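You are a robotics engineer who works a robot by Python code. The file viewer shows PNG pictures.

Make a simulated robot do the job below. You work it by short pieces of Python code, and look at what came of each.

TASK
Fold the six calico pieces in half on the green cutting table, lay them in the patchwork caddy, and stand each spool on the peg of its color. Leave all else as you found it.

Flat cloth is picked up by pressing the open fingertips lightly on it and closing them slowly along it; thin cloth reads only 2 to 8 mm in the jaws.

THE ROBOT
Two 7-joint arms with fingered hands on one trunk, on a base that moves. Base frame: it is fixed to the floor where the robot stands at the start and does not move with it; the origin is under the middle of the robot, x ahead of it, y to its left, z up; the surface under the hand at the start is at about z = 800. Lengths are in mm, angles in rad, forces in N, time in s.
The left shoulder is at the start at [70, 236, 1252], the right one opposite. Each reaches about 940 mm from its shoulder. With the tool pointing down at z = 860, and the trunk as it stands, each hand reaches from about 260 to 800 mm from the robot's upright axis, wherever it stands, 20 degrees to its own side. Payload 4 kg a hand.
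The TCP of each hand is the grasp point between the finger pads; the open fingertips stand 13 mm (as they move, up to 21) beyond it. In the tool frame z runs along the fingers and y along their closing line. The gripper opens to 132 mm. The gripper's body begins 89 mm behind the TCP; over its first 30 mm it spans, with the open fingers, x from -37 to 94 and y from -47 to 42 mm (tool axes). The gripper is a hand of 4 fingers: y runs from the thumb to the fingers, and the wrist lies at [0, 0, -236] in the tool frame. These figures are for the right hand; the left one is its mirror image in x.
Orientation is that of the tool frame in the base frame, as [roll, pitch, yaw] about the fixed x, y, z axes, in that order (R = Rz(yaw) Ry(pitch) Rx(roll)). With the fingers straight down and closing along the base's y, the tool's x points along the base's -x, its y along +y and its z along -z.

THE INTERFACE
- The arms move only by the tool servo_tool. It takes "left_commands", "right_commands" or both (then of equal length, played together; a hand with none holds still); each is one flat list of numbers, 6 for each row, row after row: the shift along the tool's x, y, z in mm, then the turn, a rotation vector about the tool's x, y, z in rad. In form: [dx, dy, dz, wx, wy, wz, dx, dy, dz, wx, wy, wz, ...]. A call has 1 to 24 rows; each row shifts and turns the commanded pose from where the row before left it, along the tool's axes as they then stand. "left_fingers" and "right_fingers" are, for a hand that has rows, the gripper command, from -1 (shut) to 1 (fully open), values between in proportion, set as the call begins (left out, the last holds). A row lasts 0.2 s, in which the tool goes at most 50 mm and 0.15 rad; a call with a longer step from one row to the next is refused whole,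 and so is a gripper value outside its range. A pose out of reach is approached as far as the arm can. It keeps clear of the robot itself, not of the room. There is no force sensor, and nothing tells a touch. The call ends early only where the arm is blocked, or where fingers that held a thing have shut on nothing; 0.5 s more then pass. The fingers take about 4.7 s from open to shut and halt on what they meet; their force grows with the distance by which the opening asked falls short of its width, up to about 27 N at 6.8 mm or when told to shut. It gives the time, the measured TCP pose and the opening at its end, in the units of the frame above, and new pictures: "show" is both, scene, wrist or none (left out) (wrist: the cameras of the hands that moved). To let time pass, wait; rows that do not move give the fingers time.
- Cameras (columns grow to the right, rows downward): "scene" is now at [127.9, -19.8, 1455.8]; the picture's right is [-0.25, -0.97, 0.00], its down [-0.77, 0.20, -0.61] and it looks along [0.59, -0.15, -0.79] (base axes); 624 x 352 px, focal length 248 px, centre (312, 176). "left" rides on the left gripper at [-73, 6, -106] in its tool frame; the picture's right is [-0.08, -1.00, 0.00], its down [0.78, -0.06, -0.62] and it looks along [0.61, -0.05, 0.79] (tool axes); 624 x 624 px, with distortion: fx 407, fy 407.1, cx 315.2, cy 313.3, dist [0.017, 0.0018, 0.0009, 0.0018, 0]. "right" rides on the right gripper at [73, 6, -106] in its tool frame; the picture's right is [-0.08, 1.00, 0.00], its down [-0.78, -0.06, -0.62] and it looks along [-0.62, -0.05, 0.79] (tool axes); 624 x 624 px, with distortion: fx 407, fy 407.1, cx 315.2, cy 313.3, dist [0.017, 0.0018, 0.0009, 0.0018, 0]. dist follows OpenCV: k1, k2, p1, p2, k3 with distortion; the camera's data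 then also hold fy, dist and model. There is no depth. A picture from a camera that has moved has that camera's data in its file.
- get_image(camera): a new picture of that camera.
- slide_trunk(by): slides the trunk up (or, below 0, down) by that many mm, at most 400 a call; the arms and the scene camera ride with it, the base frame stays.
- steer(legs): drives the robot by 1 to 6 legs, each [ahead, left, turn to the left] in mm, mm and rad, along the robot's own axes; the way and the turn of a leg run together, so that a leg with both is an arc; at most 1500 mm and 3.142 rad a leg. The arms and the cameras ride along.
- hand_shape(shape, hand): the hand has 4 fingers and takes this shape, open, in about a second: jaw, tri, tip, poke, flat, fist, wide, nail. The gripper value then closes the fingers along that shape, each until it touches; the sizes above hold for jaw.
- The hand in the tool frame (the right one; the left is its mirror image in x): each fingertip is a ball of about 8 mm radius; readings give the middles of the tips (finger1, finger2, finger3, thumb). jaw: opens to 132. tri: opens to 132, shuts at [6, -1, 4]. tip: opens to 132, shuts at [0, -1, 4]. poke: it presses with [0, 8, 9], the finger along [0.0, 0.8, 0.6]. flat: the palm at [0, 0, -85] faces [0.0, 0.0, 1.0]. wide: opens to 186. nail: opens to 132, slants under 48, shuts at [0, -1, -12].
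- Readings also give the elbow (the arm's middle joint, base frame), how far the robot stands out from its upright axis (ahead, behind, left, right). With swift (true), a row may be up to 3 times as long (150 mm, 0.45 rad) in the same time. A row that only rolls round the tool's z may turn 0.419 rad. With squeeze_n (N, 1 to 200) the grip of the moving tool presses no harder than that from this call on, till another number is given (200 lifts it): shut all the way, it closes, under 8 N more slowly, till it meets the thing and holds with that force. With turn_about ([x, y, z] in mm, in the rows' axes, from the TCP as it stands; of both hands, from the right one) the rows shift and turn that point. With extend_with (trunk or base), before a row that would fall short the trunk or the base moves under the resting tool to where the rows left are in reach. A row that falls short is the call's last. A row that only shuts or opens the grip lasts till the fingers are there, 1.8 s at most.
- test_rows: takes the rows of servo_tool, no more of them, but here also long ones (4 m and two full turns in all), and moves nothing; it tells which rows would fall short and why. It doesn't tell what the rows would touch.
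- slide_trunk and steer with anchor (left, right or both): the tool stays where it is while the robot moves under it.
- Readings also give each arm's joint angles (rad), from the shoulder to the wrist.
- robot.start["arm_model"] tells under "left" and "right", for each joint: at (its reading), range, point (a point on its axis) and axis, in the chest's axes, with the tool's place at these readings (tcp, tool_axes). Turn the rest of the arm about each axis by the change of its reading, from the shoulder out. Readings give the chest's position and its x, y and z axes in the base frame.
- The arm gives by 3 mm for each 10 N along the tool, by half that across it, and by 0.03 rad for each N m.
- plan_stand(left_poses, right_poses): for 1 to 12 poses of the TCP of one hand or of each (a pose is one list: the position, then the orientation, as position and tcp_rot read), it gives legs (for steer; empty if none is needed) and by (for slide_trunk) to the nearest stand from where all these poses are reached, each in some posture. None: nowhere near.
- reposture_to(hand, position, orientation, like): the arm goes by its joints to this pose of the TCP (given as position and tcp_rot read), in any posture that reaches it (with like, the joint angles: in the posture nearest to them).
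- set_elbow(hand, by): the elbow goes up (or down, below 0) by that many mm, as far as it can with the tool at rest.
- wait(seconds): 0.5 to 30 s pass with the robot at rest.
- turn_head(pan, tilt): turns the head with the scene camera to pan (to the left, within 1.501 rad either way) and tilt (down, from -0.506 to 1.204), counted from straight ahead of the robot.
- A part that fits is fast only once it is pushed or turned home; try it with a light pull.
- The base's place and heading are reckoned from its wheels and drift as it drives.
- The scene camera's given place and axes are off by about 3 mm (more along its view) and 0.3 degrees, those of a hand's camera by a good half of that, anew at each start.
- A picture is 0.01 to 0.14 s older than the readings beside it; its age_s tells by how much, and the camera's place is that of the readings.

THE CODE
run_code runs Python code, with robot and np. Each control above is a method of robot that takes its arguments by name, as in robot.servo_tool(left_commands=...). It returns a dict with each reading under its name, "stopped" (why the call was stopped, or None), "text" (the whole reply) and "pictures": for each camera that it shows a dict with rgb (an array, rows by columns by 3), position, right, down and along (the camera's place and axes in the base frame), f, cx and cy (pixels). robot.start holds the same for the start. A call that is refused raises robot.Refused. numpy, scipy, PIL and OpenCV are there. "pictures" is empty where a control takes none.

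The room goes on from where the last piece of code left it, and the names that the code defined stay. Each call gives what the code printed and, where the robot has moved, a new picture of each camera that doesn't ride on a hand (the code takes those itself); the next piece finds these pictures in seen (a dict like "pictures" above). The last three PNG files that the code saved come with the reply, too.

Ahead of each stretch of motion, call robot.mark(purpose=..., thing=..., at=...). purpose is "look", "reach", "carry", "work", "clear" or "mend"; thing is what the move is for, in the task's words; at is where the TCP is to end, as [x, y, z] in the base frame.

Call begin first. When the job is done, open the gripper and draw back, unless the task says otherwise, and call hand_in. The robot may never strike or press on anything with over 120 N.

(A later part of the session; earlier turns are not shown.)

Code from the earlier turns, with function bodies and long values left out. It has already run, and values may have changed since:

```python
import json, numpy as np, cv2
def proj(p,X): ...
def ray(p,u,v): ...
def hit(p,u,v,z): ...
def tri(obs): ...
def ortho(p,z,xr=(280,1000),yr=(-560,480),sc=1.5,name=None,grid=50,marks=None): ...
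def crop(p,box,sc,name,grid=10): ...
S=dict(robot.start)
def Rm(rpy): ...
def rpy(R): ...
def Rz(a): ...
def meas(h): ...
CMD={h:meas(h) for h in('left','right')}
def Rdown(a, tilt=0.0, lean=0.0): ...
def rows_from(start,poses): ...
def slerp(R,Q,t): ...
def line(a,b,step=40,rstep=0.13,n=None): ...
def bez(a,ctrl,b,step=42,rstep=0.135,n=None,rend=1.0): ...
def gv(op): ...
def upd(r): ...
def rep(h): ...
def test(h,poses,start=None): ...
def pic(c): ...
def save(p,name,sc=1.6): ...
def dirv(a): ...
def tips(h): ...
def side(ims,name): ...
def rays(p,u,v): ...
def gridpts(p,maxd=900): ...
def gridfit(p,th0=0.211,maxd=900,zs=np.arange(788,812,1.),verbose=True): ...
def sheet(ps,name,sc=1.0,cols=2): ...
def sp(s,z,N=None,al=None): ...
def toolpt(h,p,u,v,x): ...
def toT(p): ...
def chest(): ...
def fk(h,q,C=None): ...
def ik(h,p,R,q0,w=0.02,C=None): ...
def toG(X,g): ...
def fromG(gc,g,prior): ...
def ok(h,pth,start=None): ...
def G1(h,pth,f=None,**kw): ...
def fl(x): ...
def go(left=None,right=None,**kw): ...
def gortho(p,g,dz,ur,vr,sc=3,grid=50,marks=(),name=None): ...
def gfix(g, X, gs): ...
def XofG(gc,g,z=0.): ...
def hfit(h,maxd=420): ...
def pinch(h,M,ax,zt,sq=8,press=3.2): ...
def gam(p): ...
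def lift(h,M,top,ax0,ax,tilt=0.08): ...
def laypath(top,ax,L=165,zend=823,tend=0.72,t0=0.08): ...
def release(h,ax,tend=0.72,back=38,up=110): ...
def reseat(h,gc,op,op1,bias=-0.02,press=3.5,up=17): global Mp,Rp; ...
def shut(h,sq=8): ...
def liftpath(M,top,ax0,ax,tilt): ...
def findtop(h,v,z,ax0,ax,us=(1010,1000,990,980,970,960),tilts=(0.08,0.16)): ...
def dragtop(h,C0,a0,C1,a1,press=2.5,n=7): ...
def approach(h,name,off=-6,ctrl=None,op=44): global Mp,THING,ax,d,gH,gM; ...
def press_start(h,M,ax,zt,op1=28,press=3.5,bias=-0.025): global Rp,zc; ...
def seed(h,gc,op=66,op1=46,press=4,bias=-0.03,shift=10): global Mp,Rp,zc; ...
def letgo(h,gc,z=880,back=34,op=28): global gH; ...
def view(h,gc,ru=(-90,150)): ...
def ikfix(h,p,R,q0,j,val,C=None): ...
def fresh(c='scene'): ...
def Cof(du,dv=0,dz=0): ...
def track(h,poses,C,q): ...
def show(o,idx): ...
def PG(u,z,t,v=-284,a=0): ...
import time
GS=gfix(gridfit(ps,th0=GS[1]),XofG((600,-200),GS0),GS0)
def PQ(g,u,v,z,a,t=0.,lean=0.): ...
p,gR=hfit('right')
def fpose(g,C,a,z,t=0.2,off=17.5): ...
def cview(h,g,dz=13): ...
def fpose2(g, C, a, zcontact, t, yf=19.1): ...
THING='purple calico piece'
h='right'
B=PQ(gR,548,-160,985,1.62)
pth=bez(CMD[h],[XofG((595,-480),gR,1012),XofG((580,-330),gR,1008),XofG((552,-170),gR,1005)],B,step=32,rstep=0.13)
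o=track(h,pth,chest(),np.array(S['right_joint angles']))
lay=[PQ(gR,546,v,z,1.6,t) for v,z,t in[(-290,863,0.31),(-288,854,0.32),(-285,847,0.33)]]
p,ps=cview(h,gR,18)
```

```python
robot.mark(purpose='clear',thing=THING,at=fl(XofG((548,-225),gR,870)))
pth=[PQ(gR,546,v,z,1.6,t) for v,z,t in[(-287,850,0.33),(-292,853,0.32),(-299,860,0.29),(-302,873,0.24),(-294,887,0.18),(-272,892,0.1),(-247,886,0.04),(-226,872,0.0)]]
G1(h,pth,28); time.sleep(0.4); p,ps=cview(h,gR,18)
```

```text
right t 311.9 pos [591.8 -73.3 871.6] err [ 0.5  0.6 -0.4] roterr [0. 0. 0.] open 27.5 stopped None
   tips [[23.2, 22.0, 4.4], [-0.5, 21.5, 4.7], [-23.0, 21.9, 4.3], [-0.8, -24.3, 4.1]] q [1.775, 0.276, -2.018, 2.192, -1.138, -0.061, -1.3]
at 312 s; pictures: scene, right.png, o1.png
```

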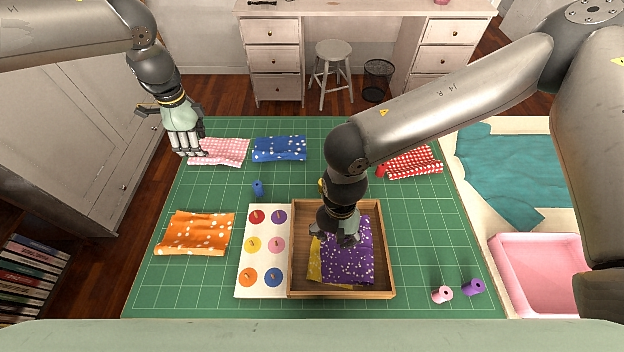

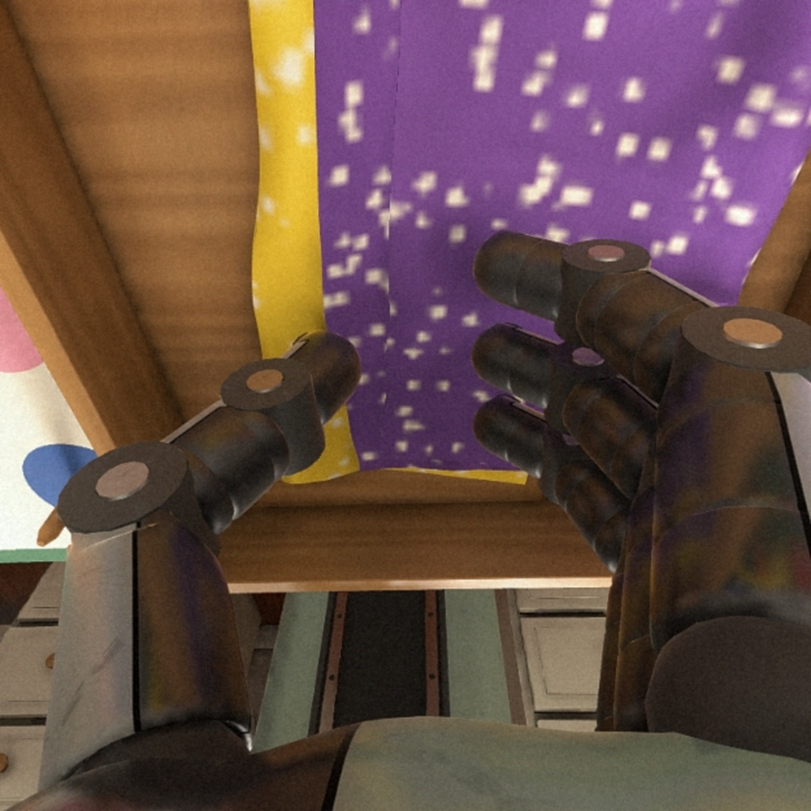

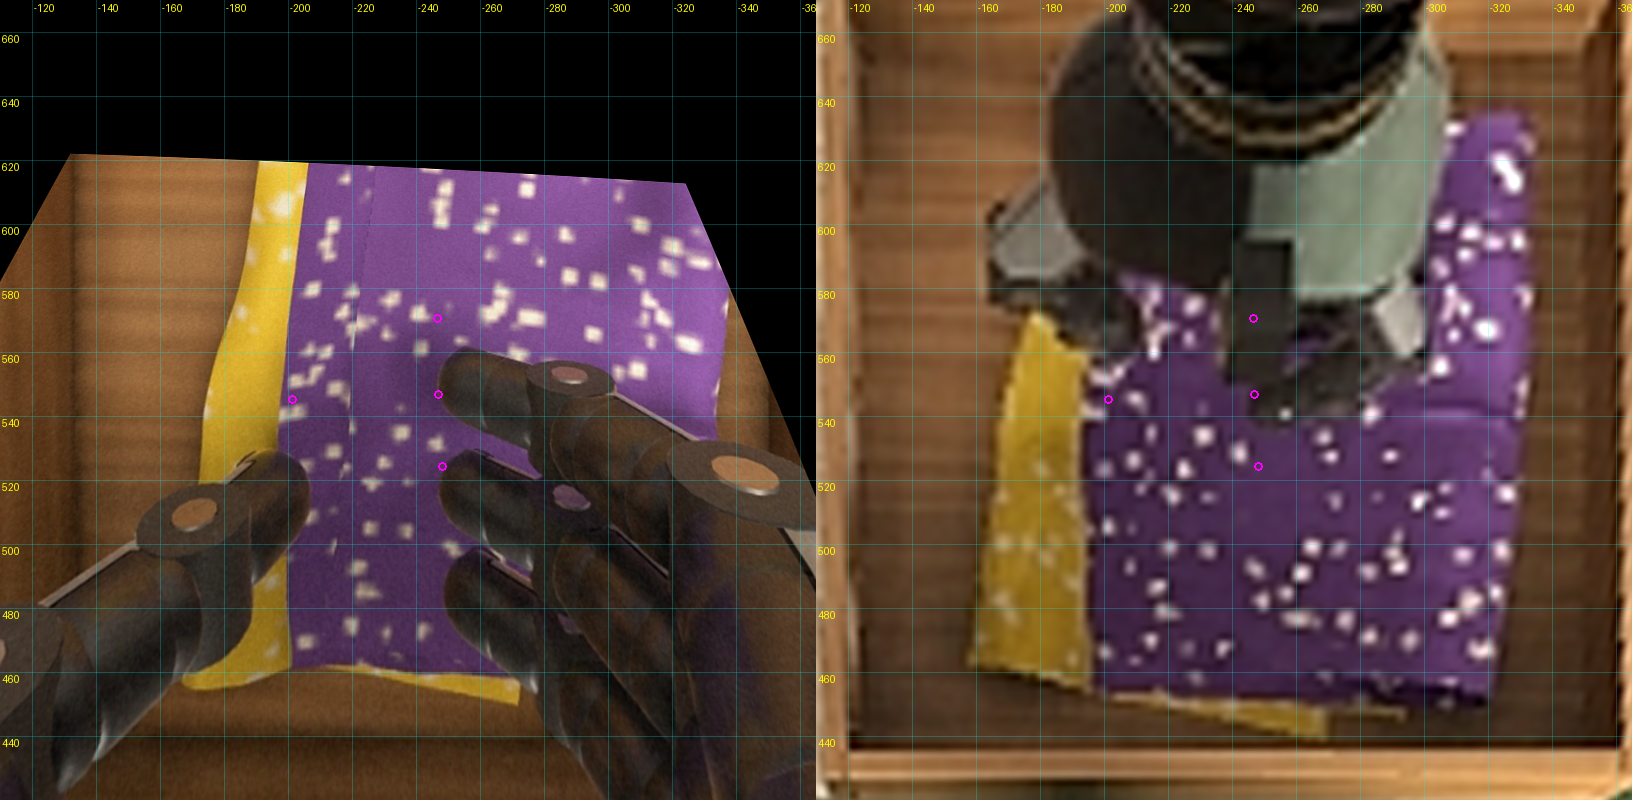

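```python
a=1.5; dd=dirv(gR[1]+a); Ct=XofG((572,-202.5),gR); Pm=Ct-28.5*dd; Rn=Rdown(gR[1]+a,-0.035)
robot.mark(purpose='work',thing=THING,at=fl(Pm+8*dd+[0,0,823]))
pth=line(CMD[h],(Pm+[0,0,846],Rn),n=3)+[(Pm+[0,0,z],Rn) for z in(835,827,822.5)]
G1(h,pth,38,squeeze_n=20); im0=pic(h)
G1(h,[(Pm+s*dd+[0,0,822.5],Rn) for s in(3,6,8,8)],23)
p,ps=cview(h,gR,17); sheet([im0,p],'right.png',1.3)
```

```text
right t 313.4 pos [617.1 -71.8 823.4] err [1.4 1.7 0.9] roterr [ 0. -0.  0.] open 37.2 stopped None
   tips [[22.7, 26.6, 5.1], [-0.4, 27.5, 4.6], [-23.8, 26.8, 4.3], [0.3, -28.2, 4.0]] q [1.7, 0.236, -2.1, 2.046, -1.101, -0.103, -1.307]
right t 314.7 pos [615.7 -64.3 822. ] err [ 1.1  1.3 -0.5] roterr [ 0. -0.  0.] open 16.5 stopped None
   tips [[23.6, 11.4, 1.8], [-0.1, 12.1, 2.6], [-22.9, 10.9, 2.7], [0.1, -3.2, -3.2]] q [1.693, 0.213, -2.093, 2.026, -1.105, -0.096, -1.3]
at 315 s; pictures: scene, o1.png, right.png
```

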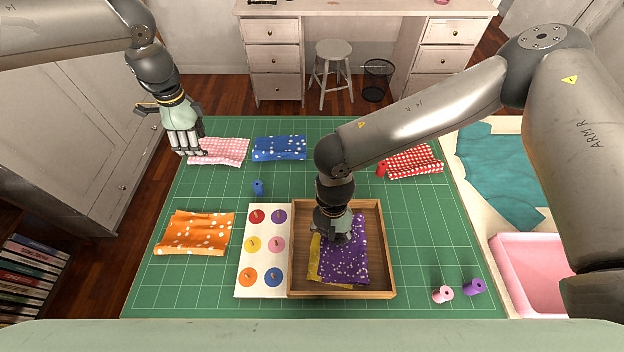

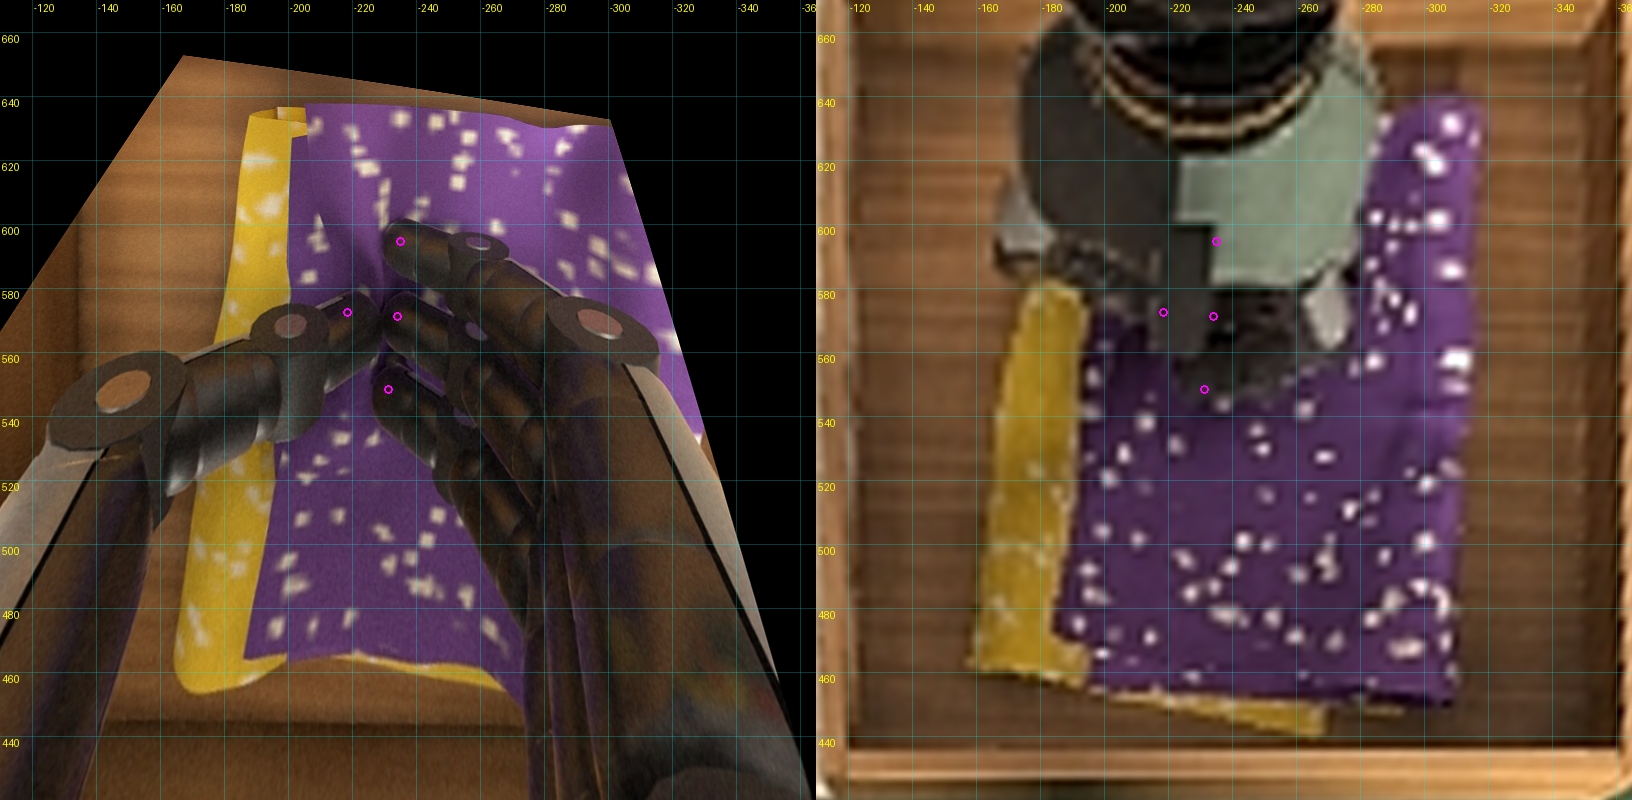

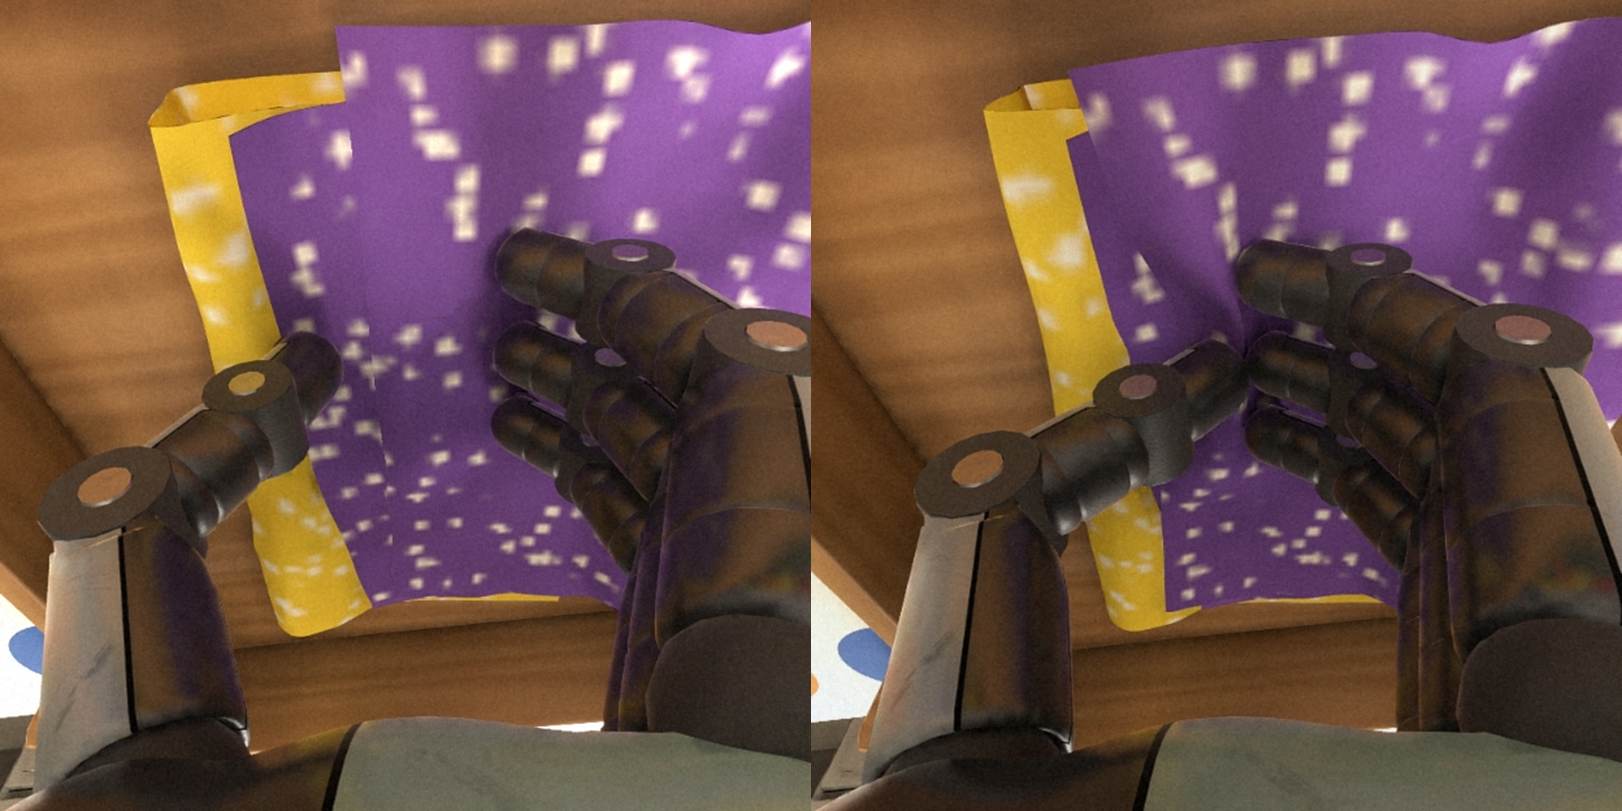

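```python
c0,R0=CMD['right']
robot.mark(purpose='clear',thing=THING,at=fl(c0+[0,0,30]))
go(right=[(c0+[0,0,8],R0),(c0+[0,0,28],R0)],quiet=True)
Br=PQ(gR,800,-512,878,0.17); pr_=bez(CMD['right'],[c0+[0,0,125],XofG((700,-420),gR,945),Br[0]+[0,0,55]],Br,step=34)
Bl=PQ(GS,543,156,872,0.0); pl_=bez(CMD['left'],[XofG((600,156),GS,950)],Bl,n=len(pr_))
print([(toG(a,gR).round().tolist(),round(a[2])) for a,_ in pr_])
o=track('left',pl_,chest(),np.array(S['left_joint angles'])); show(o,[0,len(pl_)-1])
assert ok('right',pr_) and ok('left',pl_)
THING='orange calico piece'; robot.mark(purpose='reach',thing=THING,at=fl(Bl[0]))
go(left=pl_,right=pr_,lf=46,rf=46)
h='left'; p,gH=hfit(h); view(h,(560,150),(-90,130))
ps=pic('scene'); gortho(ps,GS,18,(420,670),(-365,-110),3.2,grid=20,name='o2.png')
```

```text
[([576.0, -232.0], 881), ([591.0, -252.0], 901), ([608.0, -277.0], 914), ([626.0, -302.0], 923), ([645.0, -328.0], 928), ([665.0, -354.0], 931), ([685.0, -380.0], 932), ([705.0, -405.0], 932), ([726.0, -431.0], 930), ([747.0, -455.0], 926), ([768.0, -479.0], 918), ([788.0, -501.0], 905), ([800.0, -512.0], 878)]
   0 [ 1.96  0.81 -2.08  1.68 -1.29  0.2  -0.73] 0.0 0.0 elbow [504. 299.] 1331
   12 [ 1.9   1.22 -2.2   2.32 -1.26 -0.13 -0.53] 0.0 0.0 elbow [402. 382.] 1276
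left t 319.5 pos [504.4 294.4 871.8] err [ 2.5 -2.  -0.2] roterr [-0.  0.  0.] open 45.8 stopped None
   tips [[-23.8, 31.4, 4.6], [-0.4, 29.6, 4.6], [23.2, 30.7, 5.8], [0.3, -31.2, 3.0]] q [1.864, 1.222, -2.171, 2.32, -1.264, -0.145, -0.527]
right t 319.5 pos [ 902.3 -298.   877.3] err [ 1.4  0.4 -0.7] roterr [ 0. -0.  0.] open 45.2 stopped None
   tips [[23.6, 31.3, 6.3], [0.1, 31.0, 6.2], [-22.9, 31.5, 4.4], [-0.3, -32.9, 3.2]] q [1.756, 0.695, -2.121, 1.326, -1.178, 0.237, -1.089]
n 603 z,th,u0,v0 [798.71   0.23  11.9  -28.46] med res 0.36
at 319 s; pictures: scene, o1.png, left.png, o2.png
```

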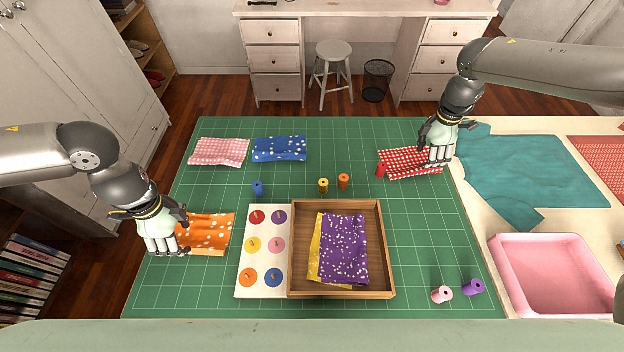

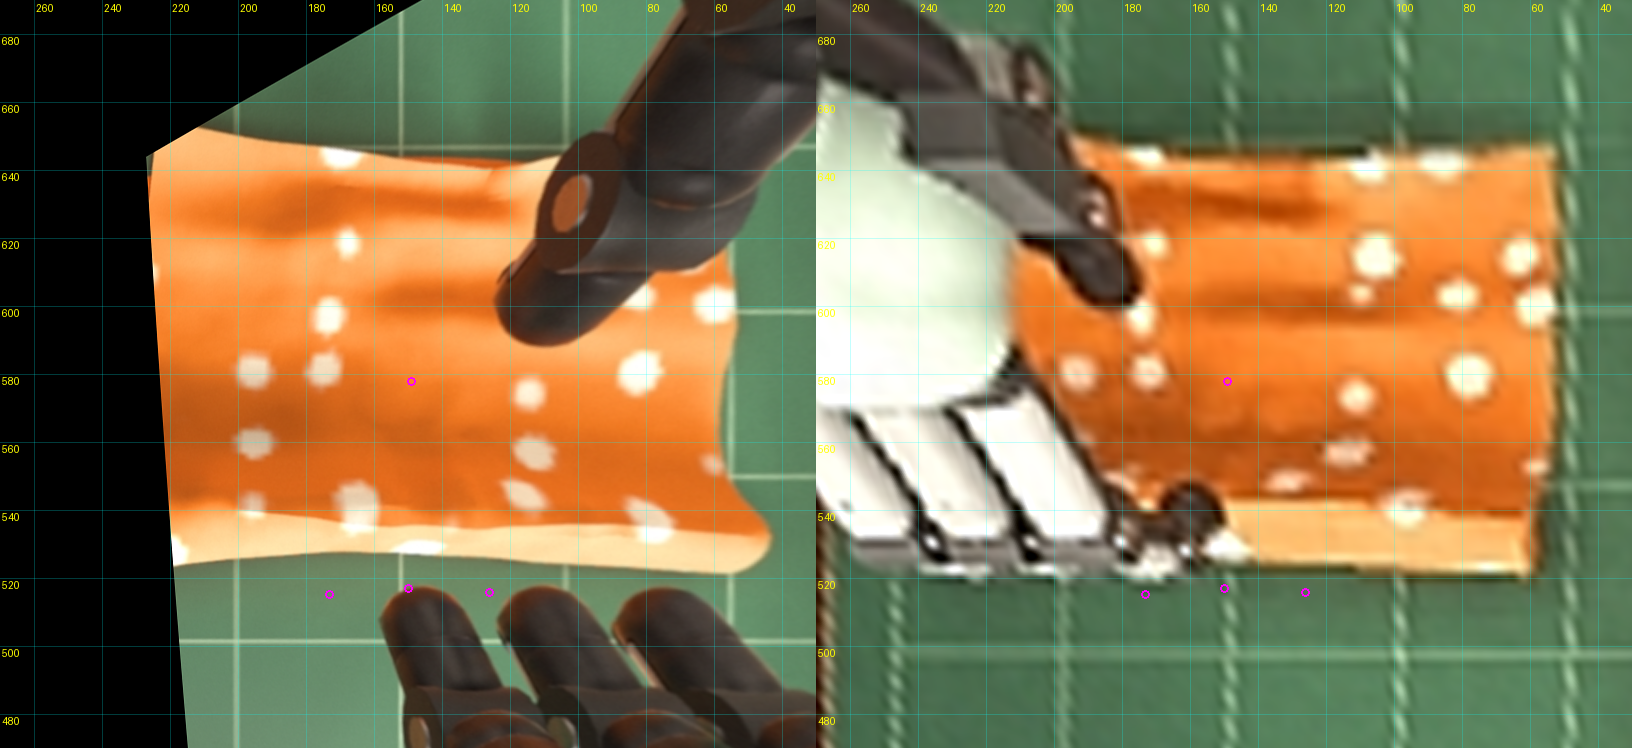

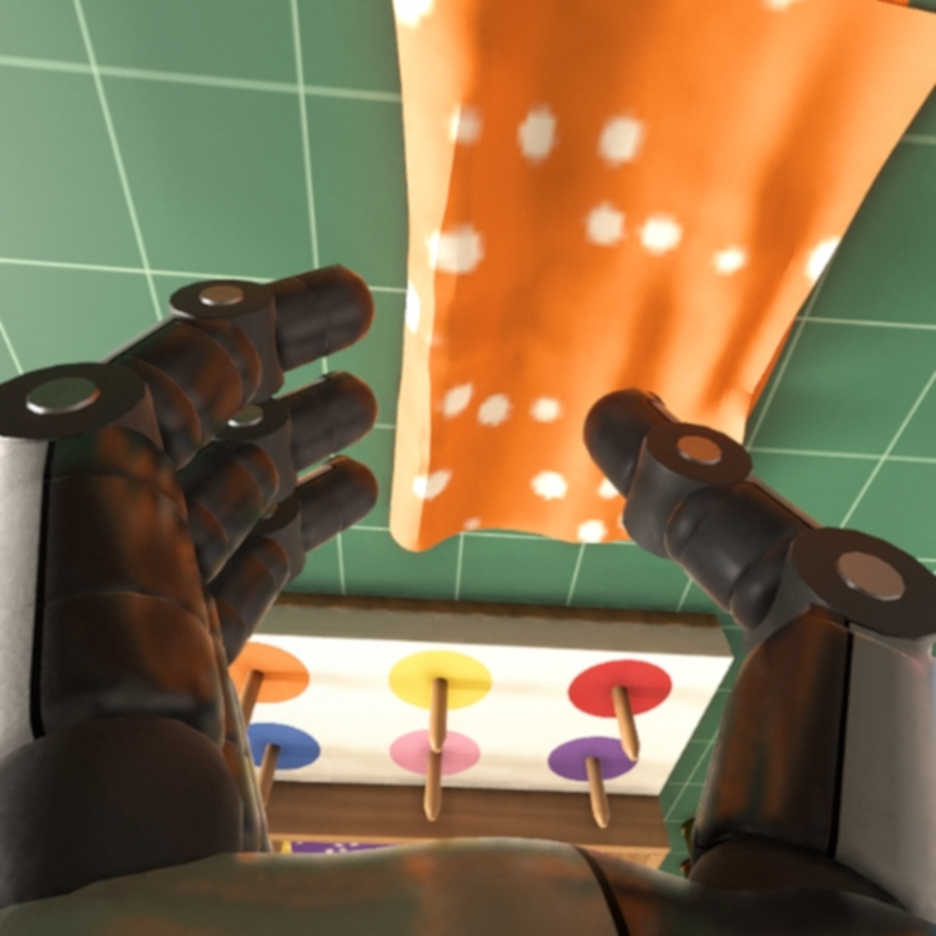

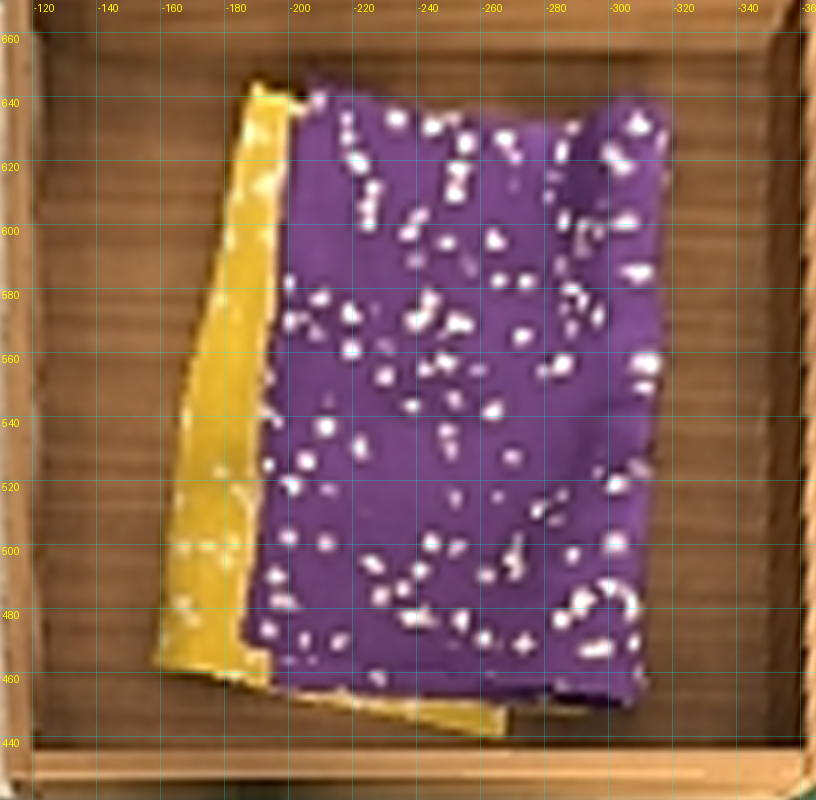

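```python
ax=gH[1]-0.0; d=dirv(ax); off=np.r_[(meas(h)[0]-CMD[h][0])[:2],0]
Mp=XofG((530,147),gH)-0.7*off; Rp=Rdown(ax,0.0); zc=798.0+16.5
robot.mark(purpose='reach',thing=THING,at=fl(Mp+[0,0,zc-3]))
pth=[(CMD[h][0]*[.4,.4,0]+Mp*.6+[0,0,zc+40],Rp)]+[(Mp+[0,0,zc+z],Rp) for z in(22,10,2,-3)]
G1(h,pth,38,squeeze_n=20); im0=pic(h)
robot.mark(purpose='work',thing=THING,at=fl(Mp+24*d+[0,0,zc-3]))
G1(h,[(Mp+s*d+[0,0,zc-3],Rp) for s in(4,12,20,24)]); Mp=Mp+24*d
im1=pic(h); sheet([im0,im1],'left.png',1.3); print([np.r_[toG(t,gH),t[2]-gH[0]] for t in tips(h)])
ps=pic('scene'); tg=[toG(t,gH) for t in tips(h)]
side([gortho(im1,gH,5,(480,700),(30,270),3.4,marks=tg,grid=20),gortho(ps,GS,5,(480,700),(30,270),3.4,marks=tg,grid=20)],'o1.png')
```

```text
left t 320.9 pos [488.8 288.6 814.2] err [ 1.8 -1.2  2.7] roterr [ 0.  0. -0.] open 37.5 stopped None
   tips [[-22.7, 27.3, 4.9], [-0.4, 26.0, 4.7], [22.7, 26.7, 4.8], [0.7, -27.6, 2.5]] q [1.621, 1.213, -2.119, 2.269, -1.166, -0.3, -0.583]
left t 322.2 pos [512.3 293.  814.3] err [ 1.9 -2.3  2.8] roterr [ 0.   -0.   -0.01] open 37.0 stopped None
   tips [[-22.7, 27.3, 4.9], [0.0, 27.7, 5.9], [22.7, 25.2, 5.0], [0.7, -27.6, 2.5]] q [1.62, 1.173, -2.096, 2.203, -1.162, -0.264, -0.602]
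[array([526.79, 168.91,  10.69]), array([526.28, 146.21,   9.65]), array([528.67, 123.5 ,  10.51]), array([581.57, 145.24,  13.13])]
at 322 s; pictures: scene, left.png, o1.png
```

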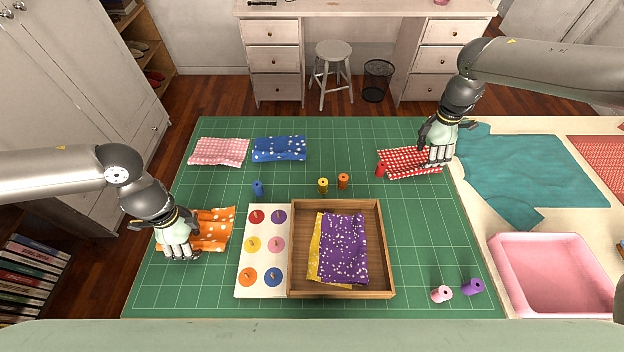

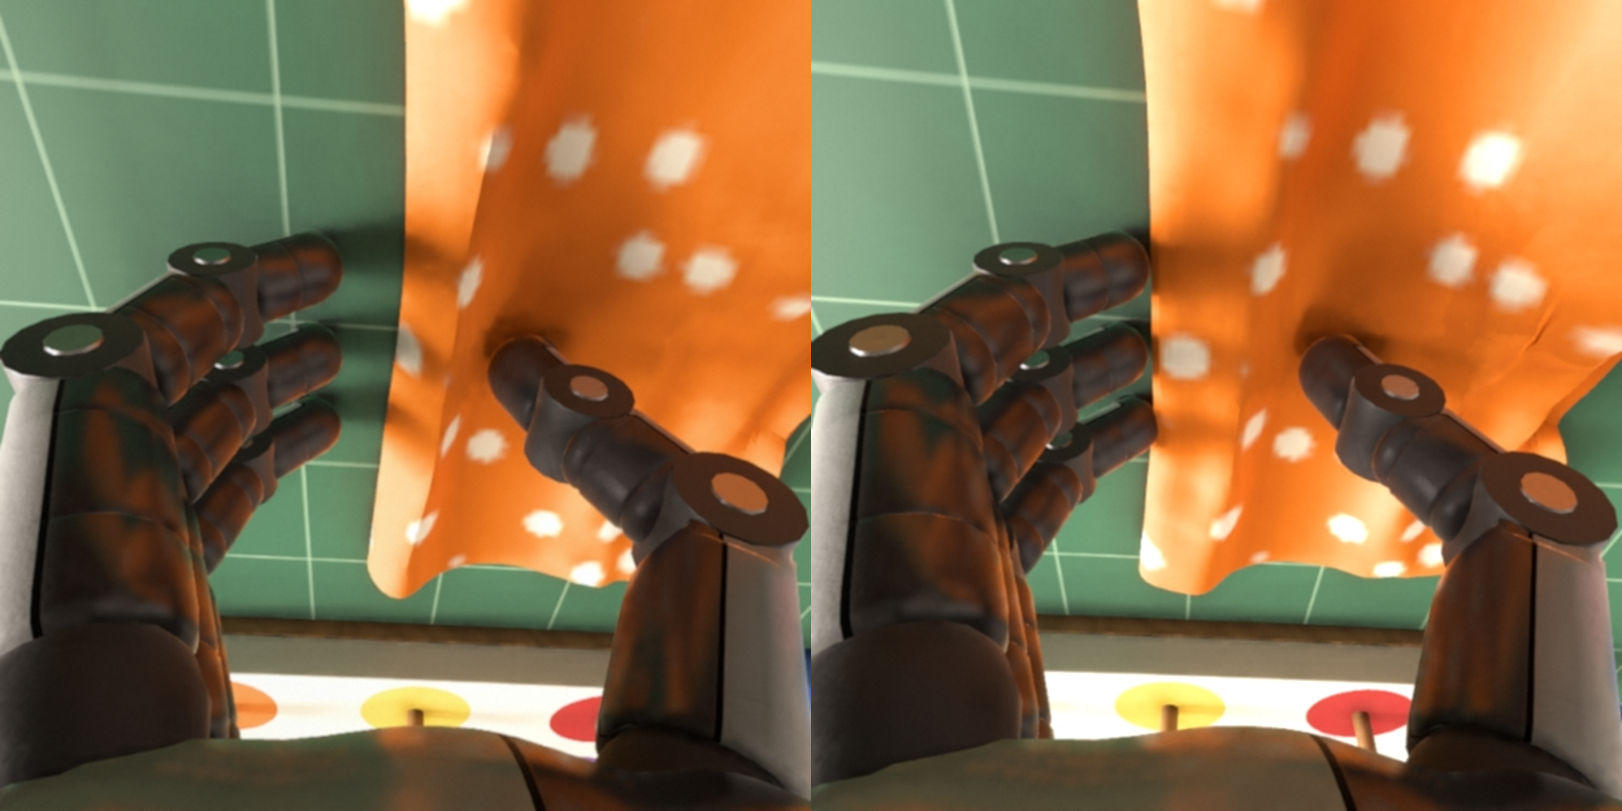

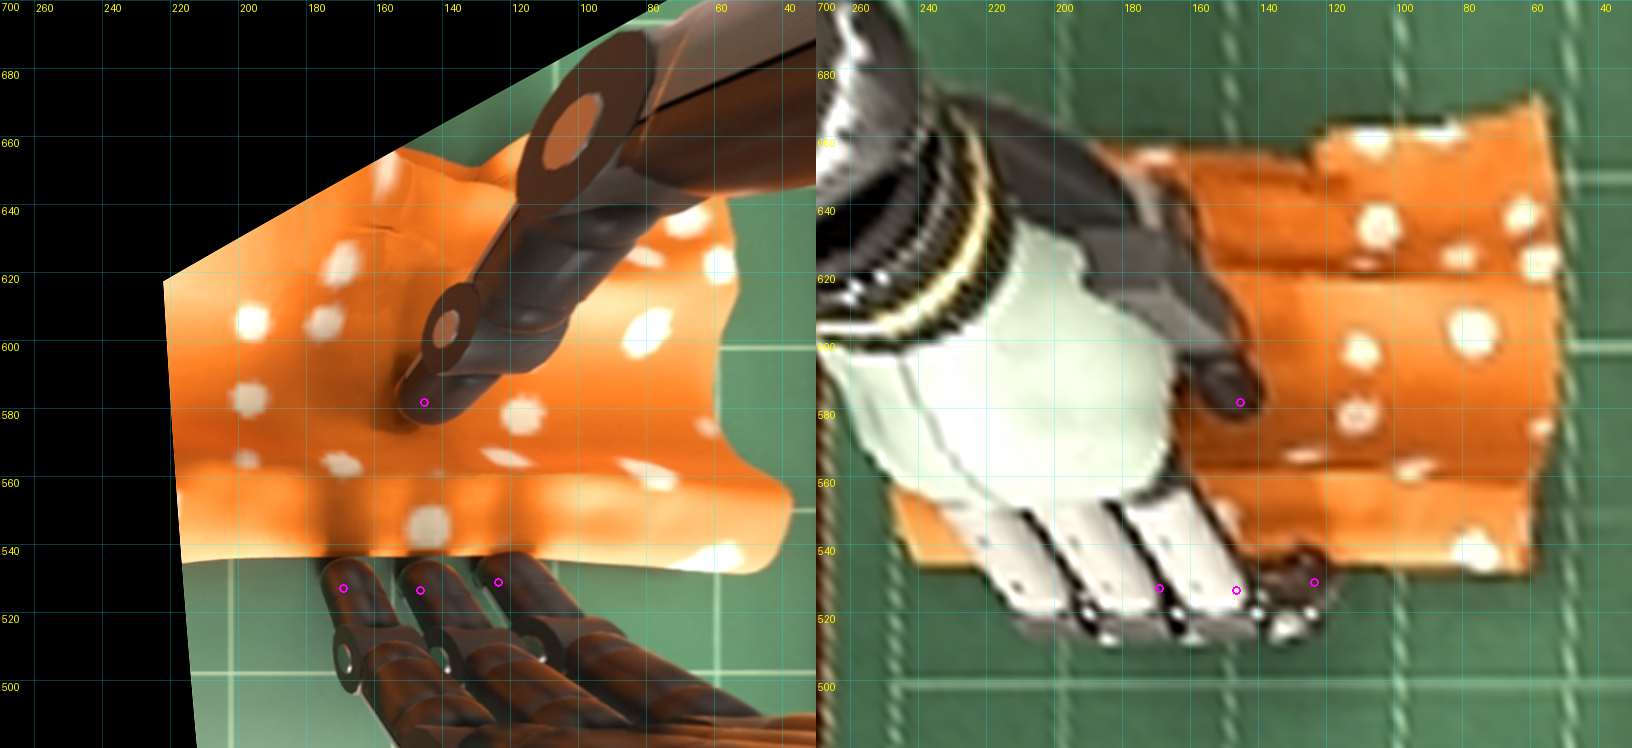

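```python
r=go(left=[(Mp-s*d+[0,0,zc+z],Rp) for s,z in[(1.5,-3),(3.5,-3),(5.5,-3),(7.5,-3),(9,-3),(10,-2.5),(10,-2),(10,-1),(10,0)]],lf=0,squeeze_n=8); Mp=Mp-10*d
im0=pic(h); save(im0,'left.png',1.3); print([np.r_[toG(t,gH),t[2]-gH[0]] for t in tips(h)])
ps=pic('scene'); tg=[toG(t,gH) for t in tips(h)]
side([gortho(im0,gH,5,(480,700),(30,270),3.4,marks=tg,grid=20),gortho(ps,GS,5,(480,700),(30,270),3.4,marks=tg,grid=20)],'o1.png')
```

```text
left t 324.7 pos [503.1 290.6 814.9] err [ 2.4 -2.4  0.4] roterr [ 0.  0. -0.] open 10.5 stopped None
   tips [[-23.3, 0.3, 5.4], [0.4, 0.9, 4.7], [23.6, 3.1, 5.3], [-0.1, -28.0, 4.2]] q [1.618, 1.19, -2.096, 2.232, -1.169, -0.278, -0.59]
[array([544.23, 169.16,  10.84]), array([543.56, 145.46,  11.49]), array([541.3 , 122.26,  10.85]), array([572.46, 145.88,  11.98])]
at 325 s; pictures: scene, left.png, o1.png
```

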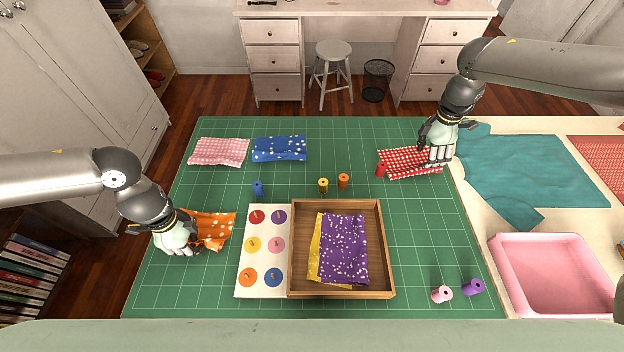

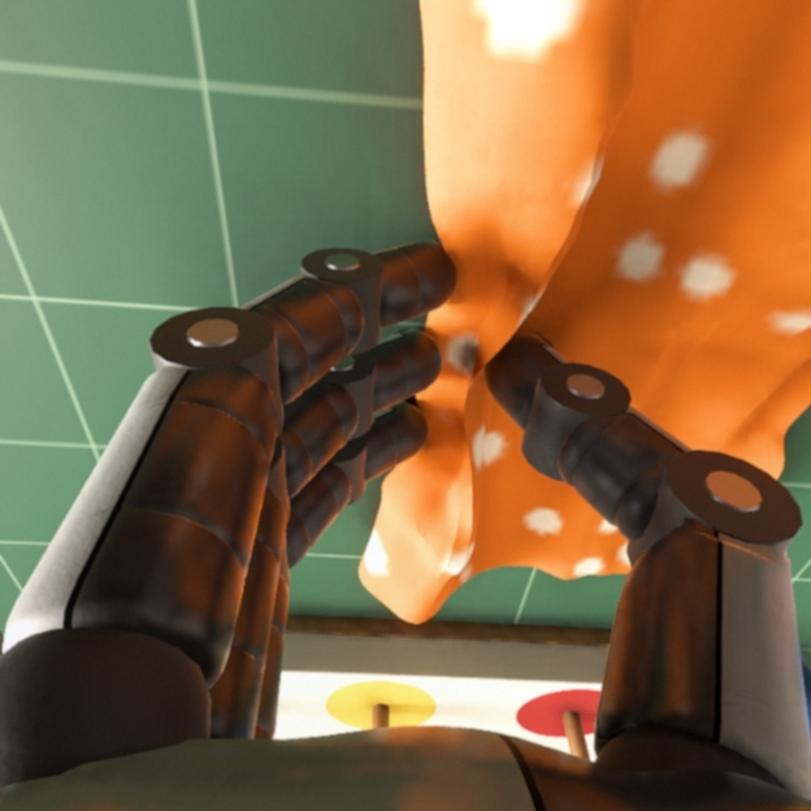

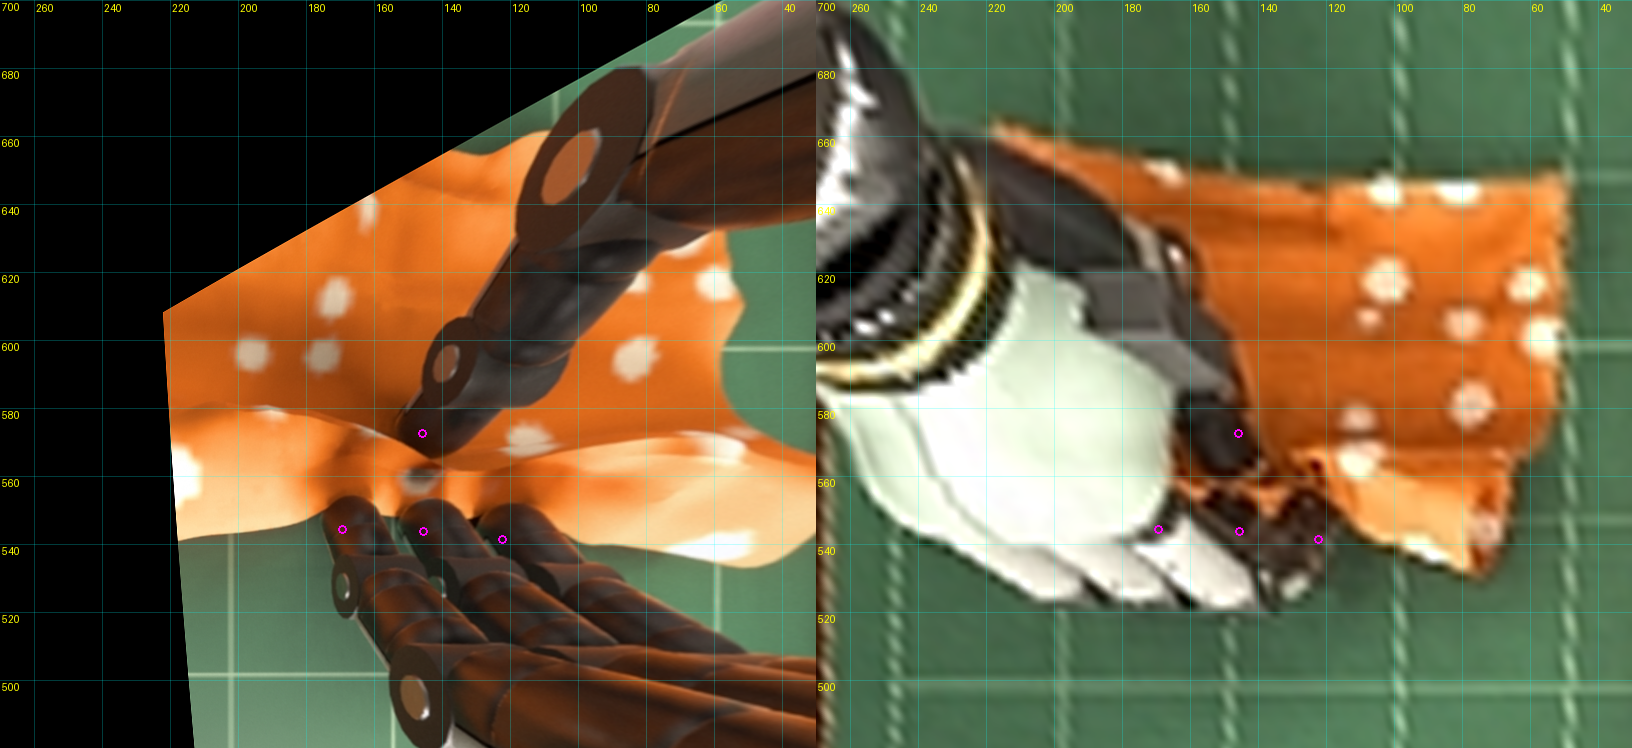

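```python
r=go(left=[(Mp+s*d+[0,0,zc+z],Rp) for s,z in[(1,1),(2,1.8),(3,2.2),(4,2.4),(4,2.5)]],lf=0); Mp=Mp+4*d
im0=pic(h); save(im0,'left.png',1.3); print([np.r_[toG(t,gH),t[2]-gH[0]] for t in tips(h)])
```

```text
left t 326.5 pos [506.5 292.3 816.6] err [ 1.9 -1.6 -0.4] roterr [ 0.  0. -0.] open 5.0 stopped None
   tips [[-23.6, -3.6, 3.1], [0.0, -1.2, 5.5], [23.0, -3.0, 4.3], [0.0, -18.0, 2.3]] q [1.621, 1.185, -2.093, 2.224, -1.175, -0.267, -0.59]
[array([551.78, 170.33,  14.86]), array([549.36, 146.73,  12.39]), array([551.14, 123.73,  13.52]), array([566.16, 146.71,  15.56])]
at 327 s; pictures: scene, left.png
```

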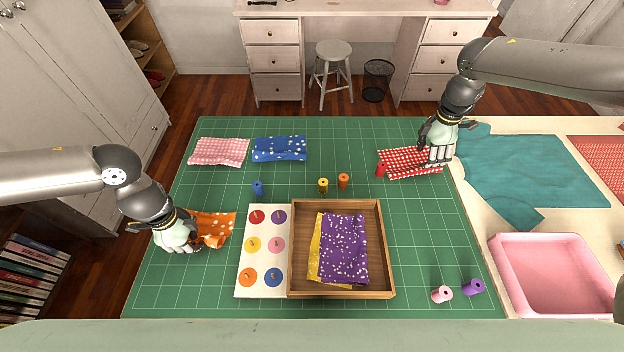

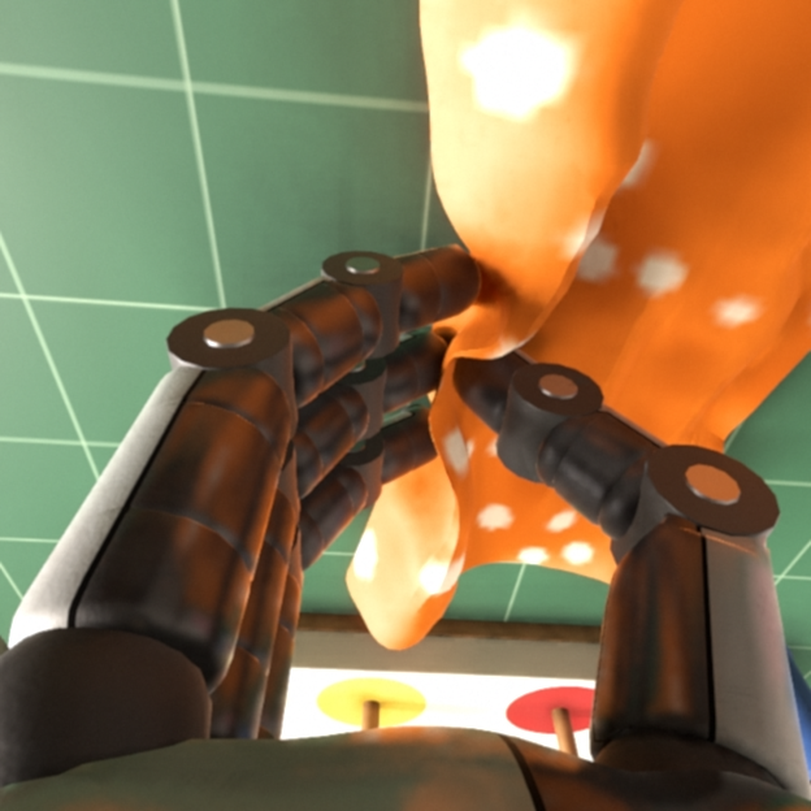

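```python
gL=gH.copy()
robot.mark(purpose='carry',thing=THING,at=fl(XofG((546,-185),GS,850)))
T=(XofG((583,135),gH,965),Rdown(ax-0.1,0.0))
pth=[(Mp+[0,0,zc+10],Rp),(Mp+2*d+[0,0,zc+24],Rp)]; pth+=bez(pth[-1],[Mp+25*d+[0,0,890]],T,n=5)
G1(h,pth); time.sleep(0.3)
p=pic(h); ps=pic('scene'); save(p,'left.png',1.3); crop(ps,(100,150,260,290),6,'c.png')
```

```text
left t 329.1 pos [544.5 287.3 964.3] err [ 1.4 -1.6 -0.7] roterr [-0.   -0.01  0.  ] open 5.0 stopped None
   tips [[-22.5, -5.1, 2.3], [0.0, -1.2, 5.5], [23.0, -3.0, 4.3], [0.0, -18.0, 2.3]] q [2.147, 1.122, -2.154, 2.307, -1.365, 0.134, -0.536]
at 329 s; pictures: scene, left.png, c.png
```

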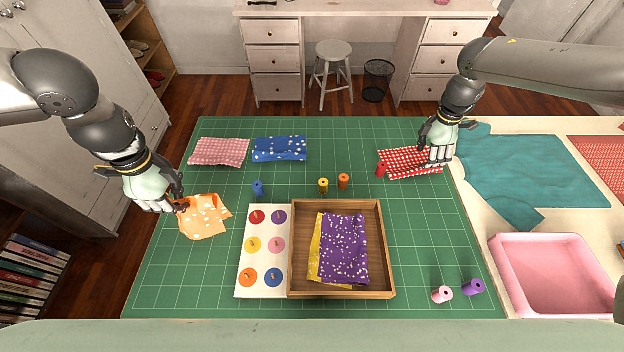

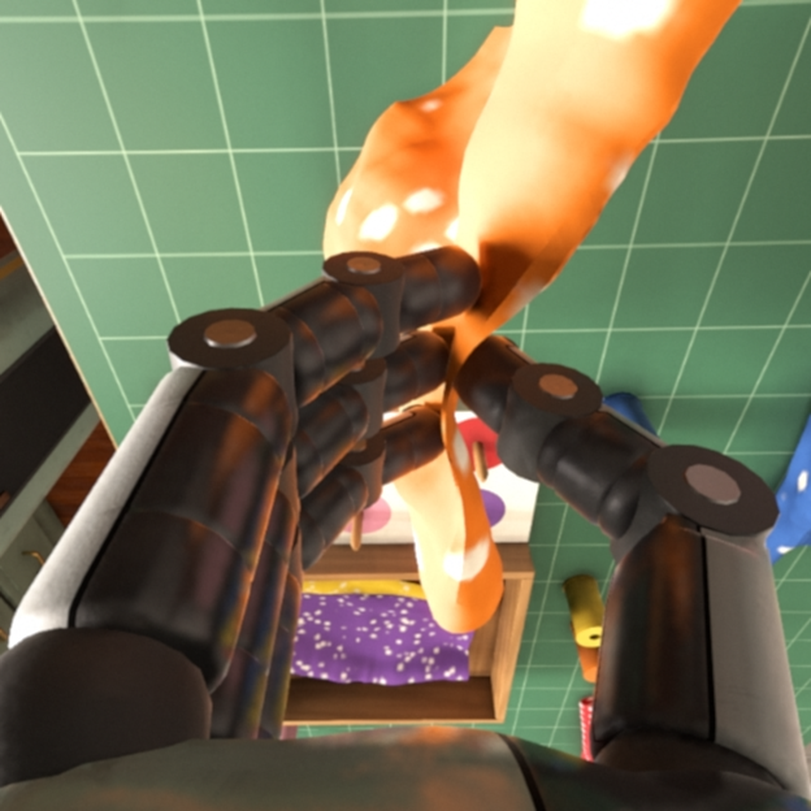

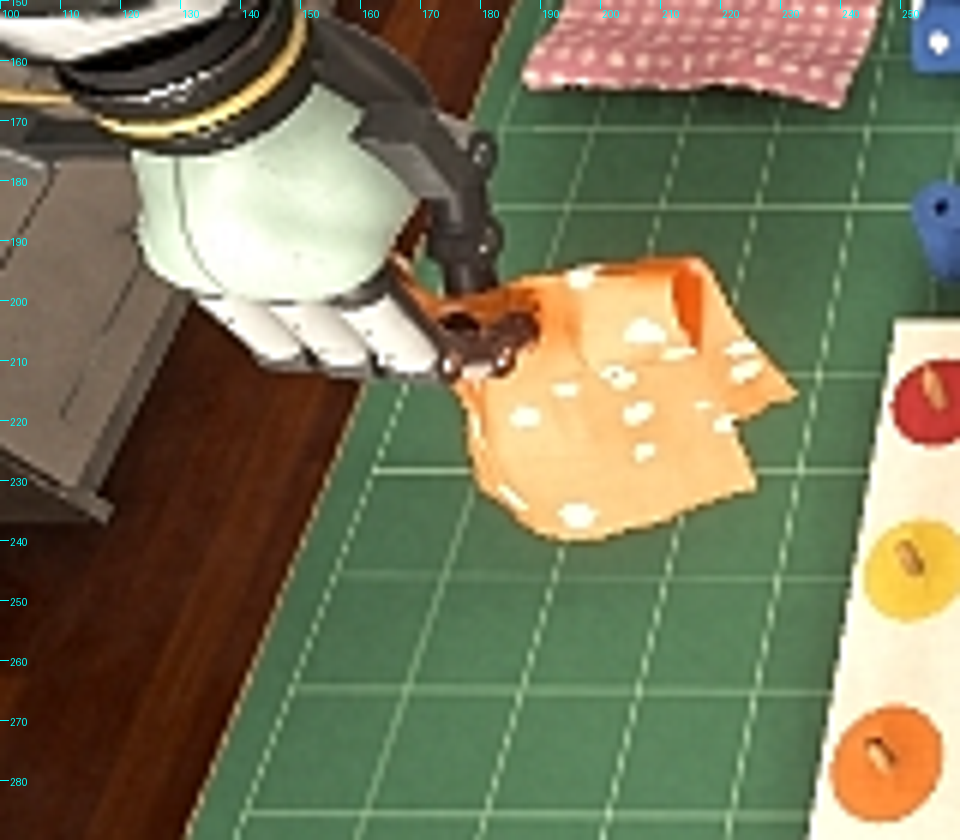

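```python
def hitv(p,uv,g,v):
    a=p['position']; dd=ray(p,*uv); n=dirv(g[1]+np.pi/2); t=(v+g[3]-a@n)/(dd@n); X=a+t*dd; return np.r_[toG(X,g),X[2]]
print(toG(meas(h)[0],GS))
for uv in[(225.5,231),(232.5,216),(216,194)]:
    print(uv,[hitv(ps,uv,GS,v).round() for v in(45,55,65)])
B=PQ(gL,552,-305,990,-1.57,0.25)
pth=bez(CMD[h],[XofG((583,115),gL,1018),XofG((570,-100),gL,1015),XofG((555,-300),gL,1010)],B,step=36,rstep=0.13)
print([(toG(a,gL).round().tolist(),round(a[2])) for a,_ in pth])
o=track(h,pth,chest(),np.array(S['left_joint angles'])); show(o,[0,3,6,9,len(pth)-1])
```

```text
[582.43 137.61]
(225.5, 231) [array([564.,  45., 865.]), array([576.,  55., 838.]), array([587.,  65., 811.])]
(232.5, 216) [array([619.,  45., 837.]), array([633.,  55., 809.]), array([647.,  65., 781.])]
(216, 194) [array([608.,  45., 971.]), array([621.,  55., 949.]), array([634.,  65., 927.])]
[([582.0, 109.0], 987), ([580.0, 75.0], 996), ([578.0, 41.0], 1002), ([576.0, 6.0], 1006), ([574.0, -29.0], 1008), ([571.0, -64.0], 1009), ([569.0, -99.0], 1010), ([566.0, -134.0], 1010), ([564.0, -169.0], 1009), ([561.0, -203.0], 1007), ([559.0, -238.0], 1005), ([556.0, -273.0], 1001), ([552.0, -305.0], 990)]
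   0 [ 2.17  1.06 -2.11  2.33 -1.36  0.2  -0.57] 0.0 0.0 elbow [426. 355.] 1346
   3 [ 2.15  0.82 -1.99  2.4  -1.23  0.23 -0.57] 0.0 0.0 elbow [481. 300.] 1379
   6 [ 2.09  0.56 -1.89  2.35 -1.12  0.21 -0.66] 0.0 0.0 elbow [534. 222.] 1396
   9 [ 2.04  0.29 -1.83  2.2  -1.03  0.19 -0.85] 0.0 0.0 elbow [567. 134.] 1398
   12 [ 1.99  0.03 -1.83  1.99 -0.94  0.19 -1.12] 0.0 0.0 elbow [580.  46.] 1386
at 329 s; pictures: none, as the robot has not moved
```

```python
B=PQ(gL,552,-310,985,-1.57,0.25)
pth=bez(CMD[h],[XofG((585,135),gL,1045),XofG((572,-60),gL,1030),XofG((555,-310),gL,1015)],B,step=36,rstep=0.13)
print([(toG(a,gL).round().tolist(),round(a[2])) for a,_ in pth])
G1(h,pth); time.sleep(0.5)
p,gL=hfit(h); ps=pic('scene'); save(p,'left.png',1.3); crop(ps,(280,160,450,310),6,'c.png'); print(toG(meas(h)[0],gL),toG(meas(h)[0],GS))
```

```text
[([583.0, 121.0], 995), ([581.0, 90.0], 1010), ([579.0, 57.0], 1017), ([577.0, 23.0], 1021), ([575.0, -11.0], 1023), ([573.0, -45.0], 1024), ([570.0, -79.0], 1023), ([568.0, -113.0], 1022), ([566.0, -147.0], 1019), ([563.0, -181.0], 1016), ([561.0, -215.0], 1013), ([558.0, -248.0], 1008), ([555.0, -282.0], 1001), ([552.0, -310.0], 985)]
left t 332.7 pos [ 616.1 -153.5  984.9] err [ 1.1 -2.2 -0.1] roterr [-0.  0.  0.] open 5.0 stopped None
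   tips [[-22.5, -5.1, 2.3], [0.0, -1.2, 5.5], [23.0, -3.0, 4.3], [0.0, -18.0, 2.3]] q [2.018, 0.01, -1.859, 1.991, -0.897, 0.185, -1.1]
n 574 z,th,u0,v0 [803.1    0.23  13.8   19.25] med res 0.63
[ 551.59 -308.16] [ 553.16 -308.01]
at 333 s; pictures: scene, left.png, c.png
```

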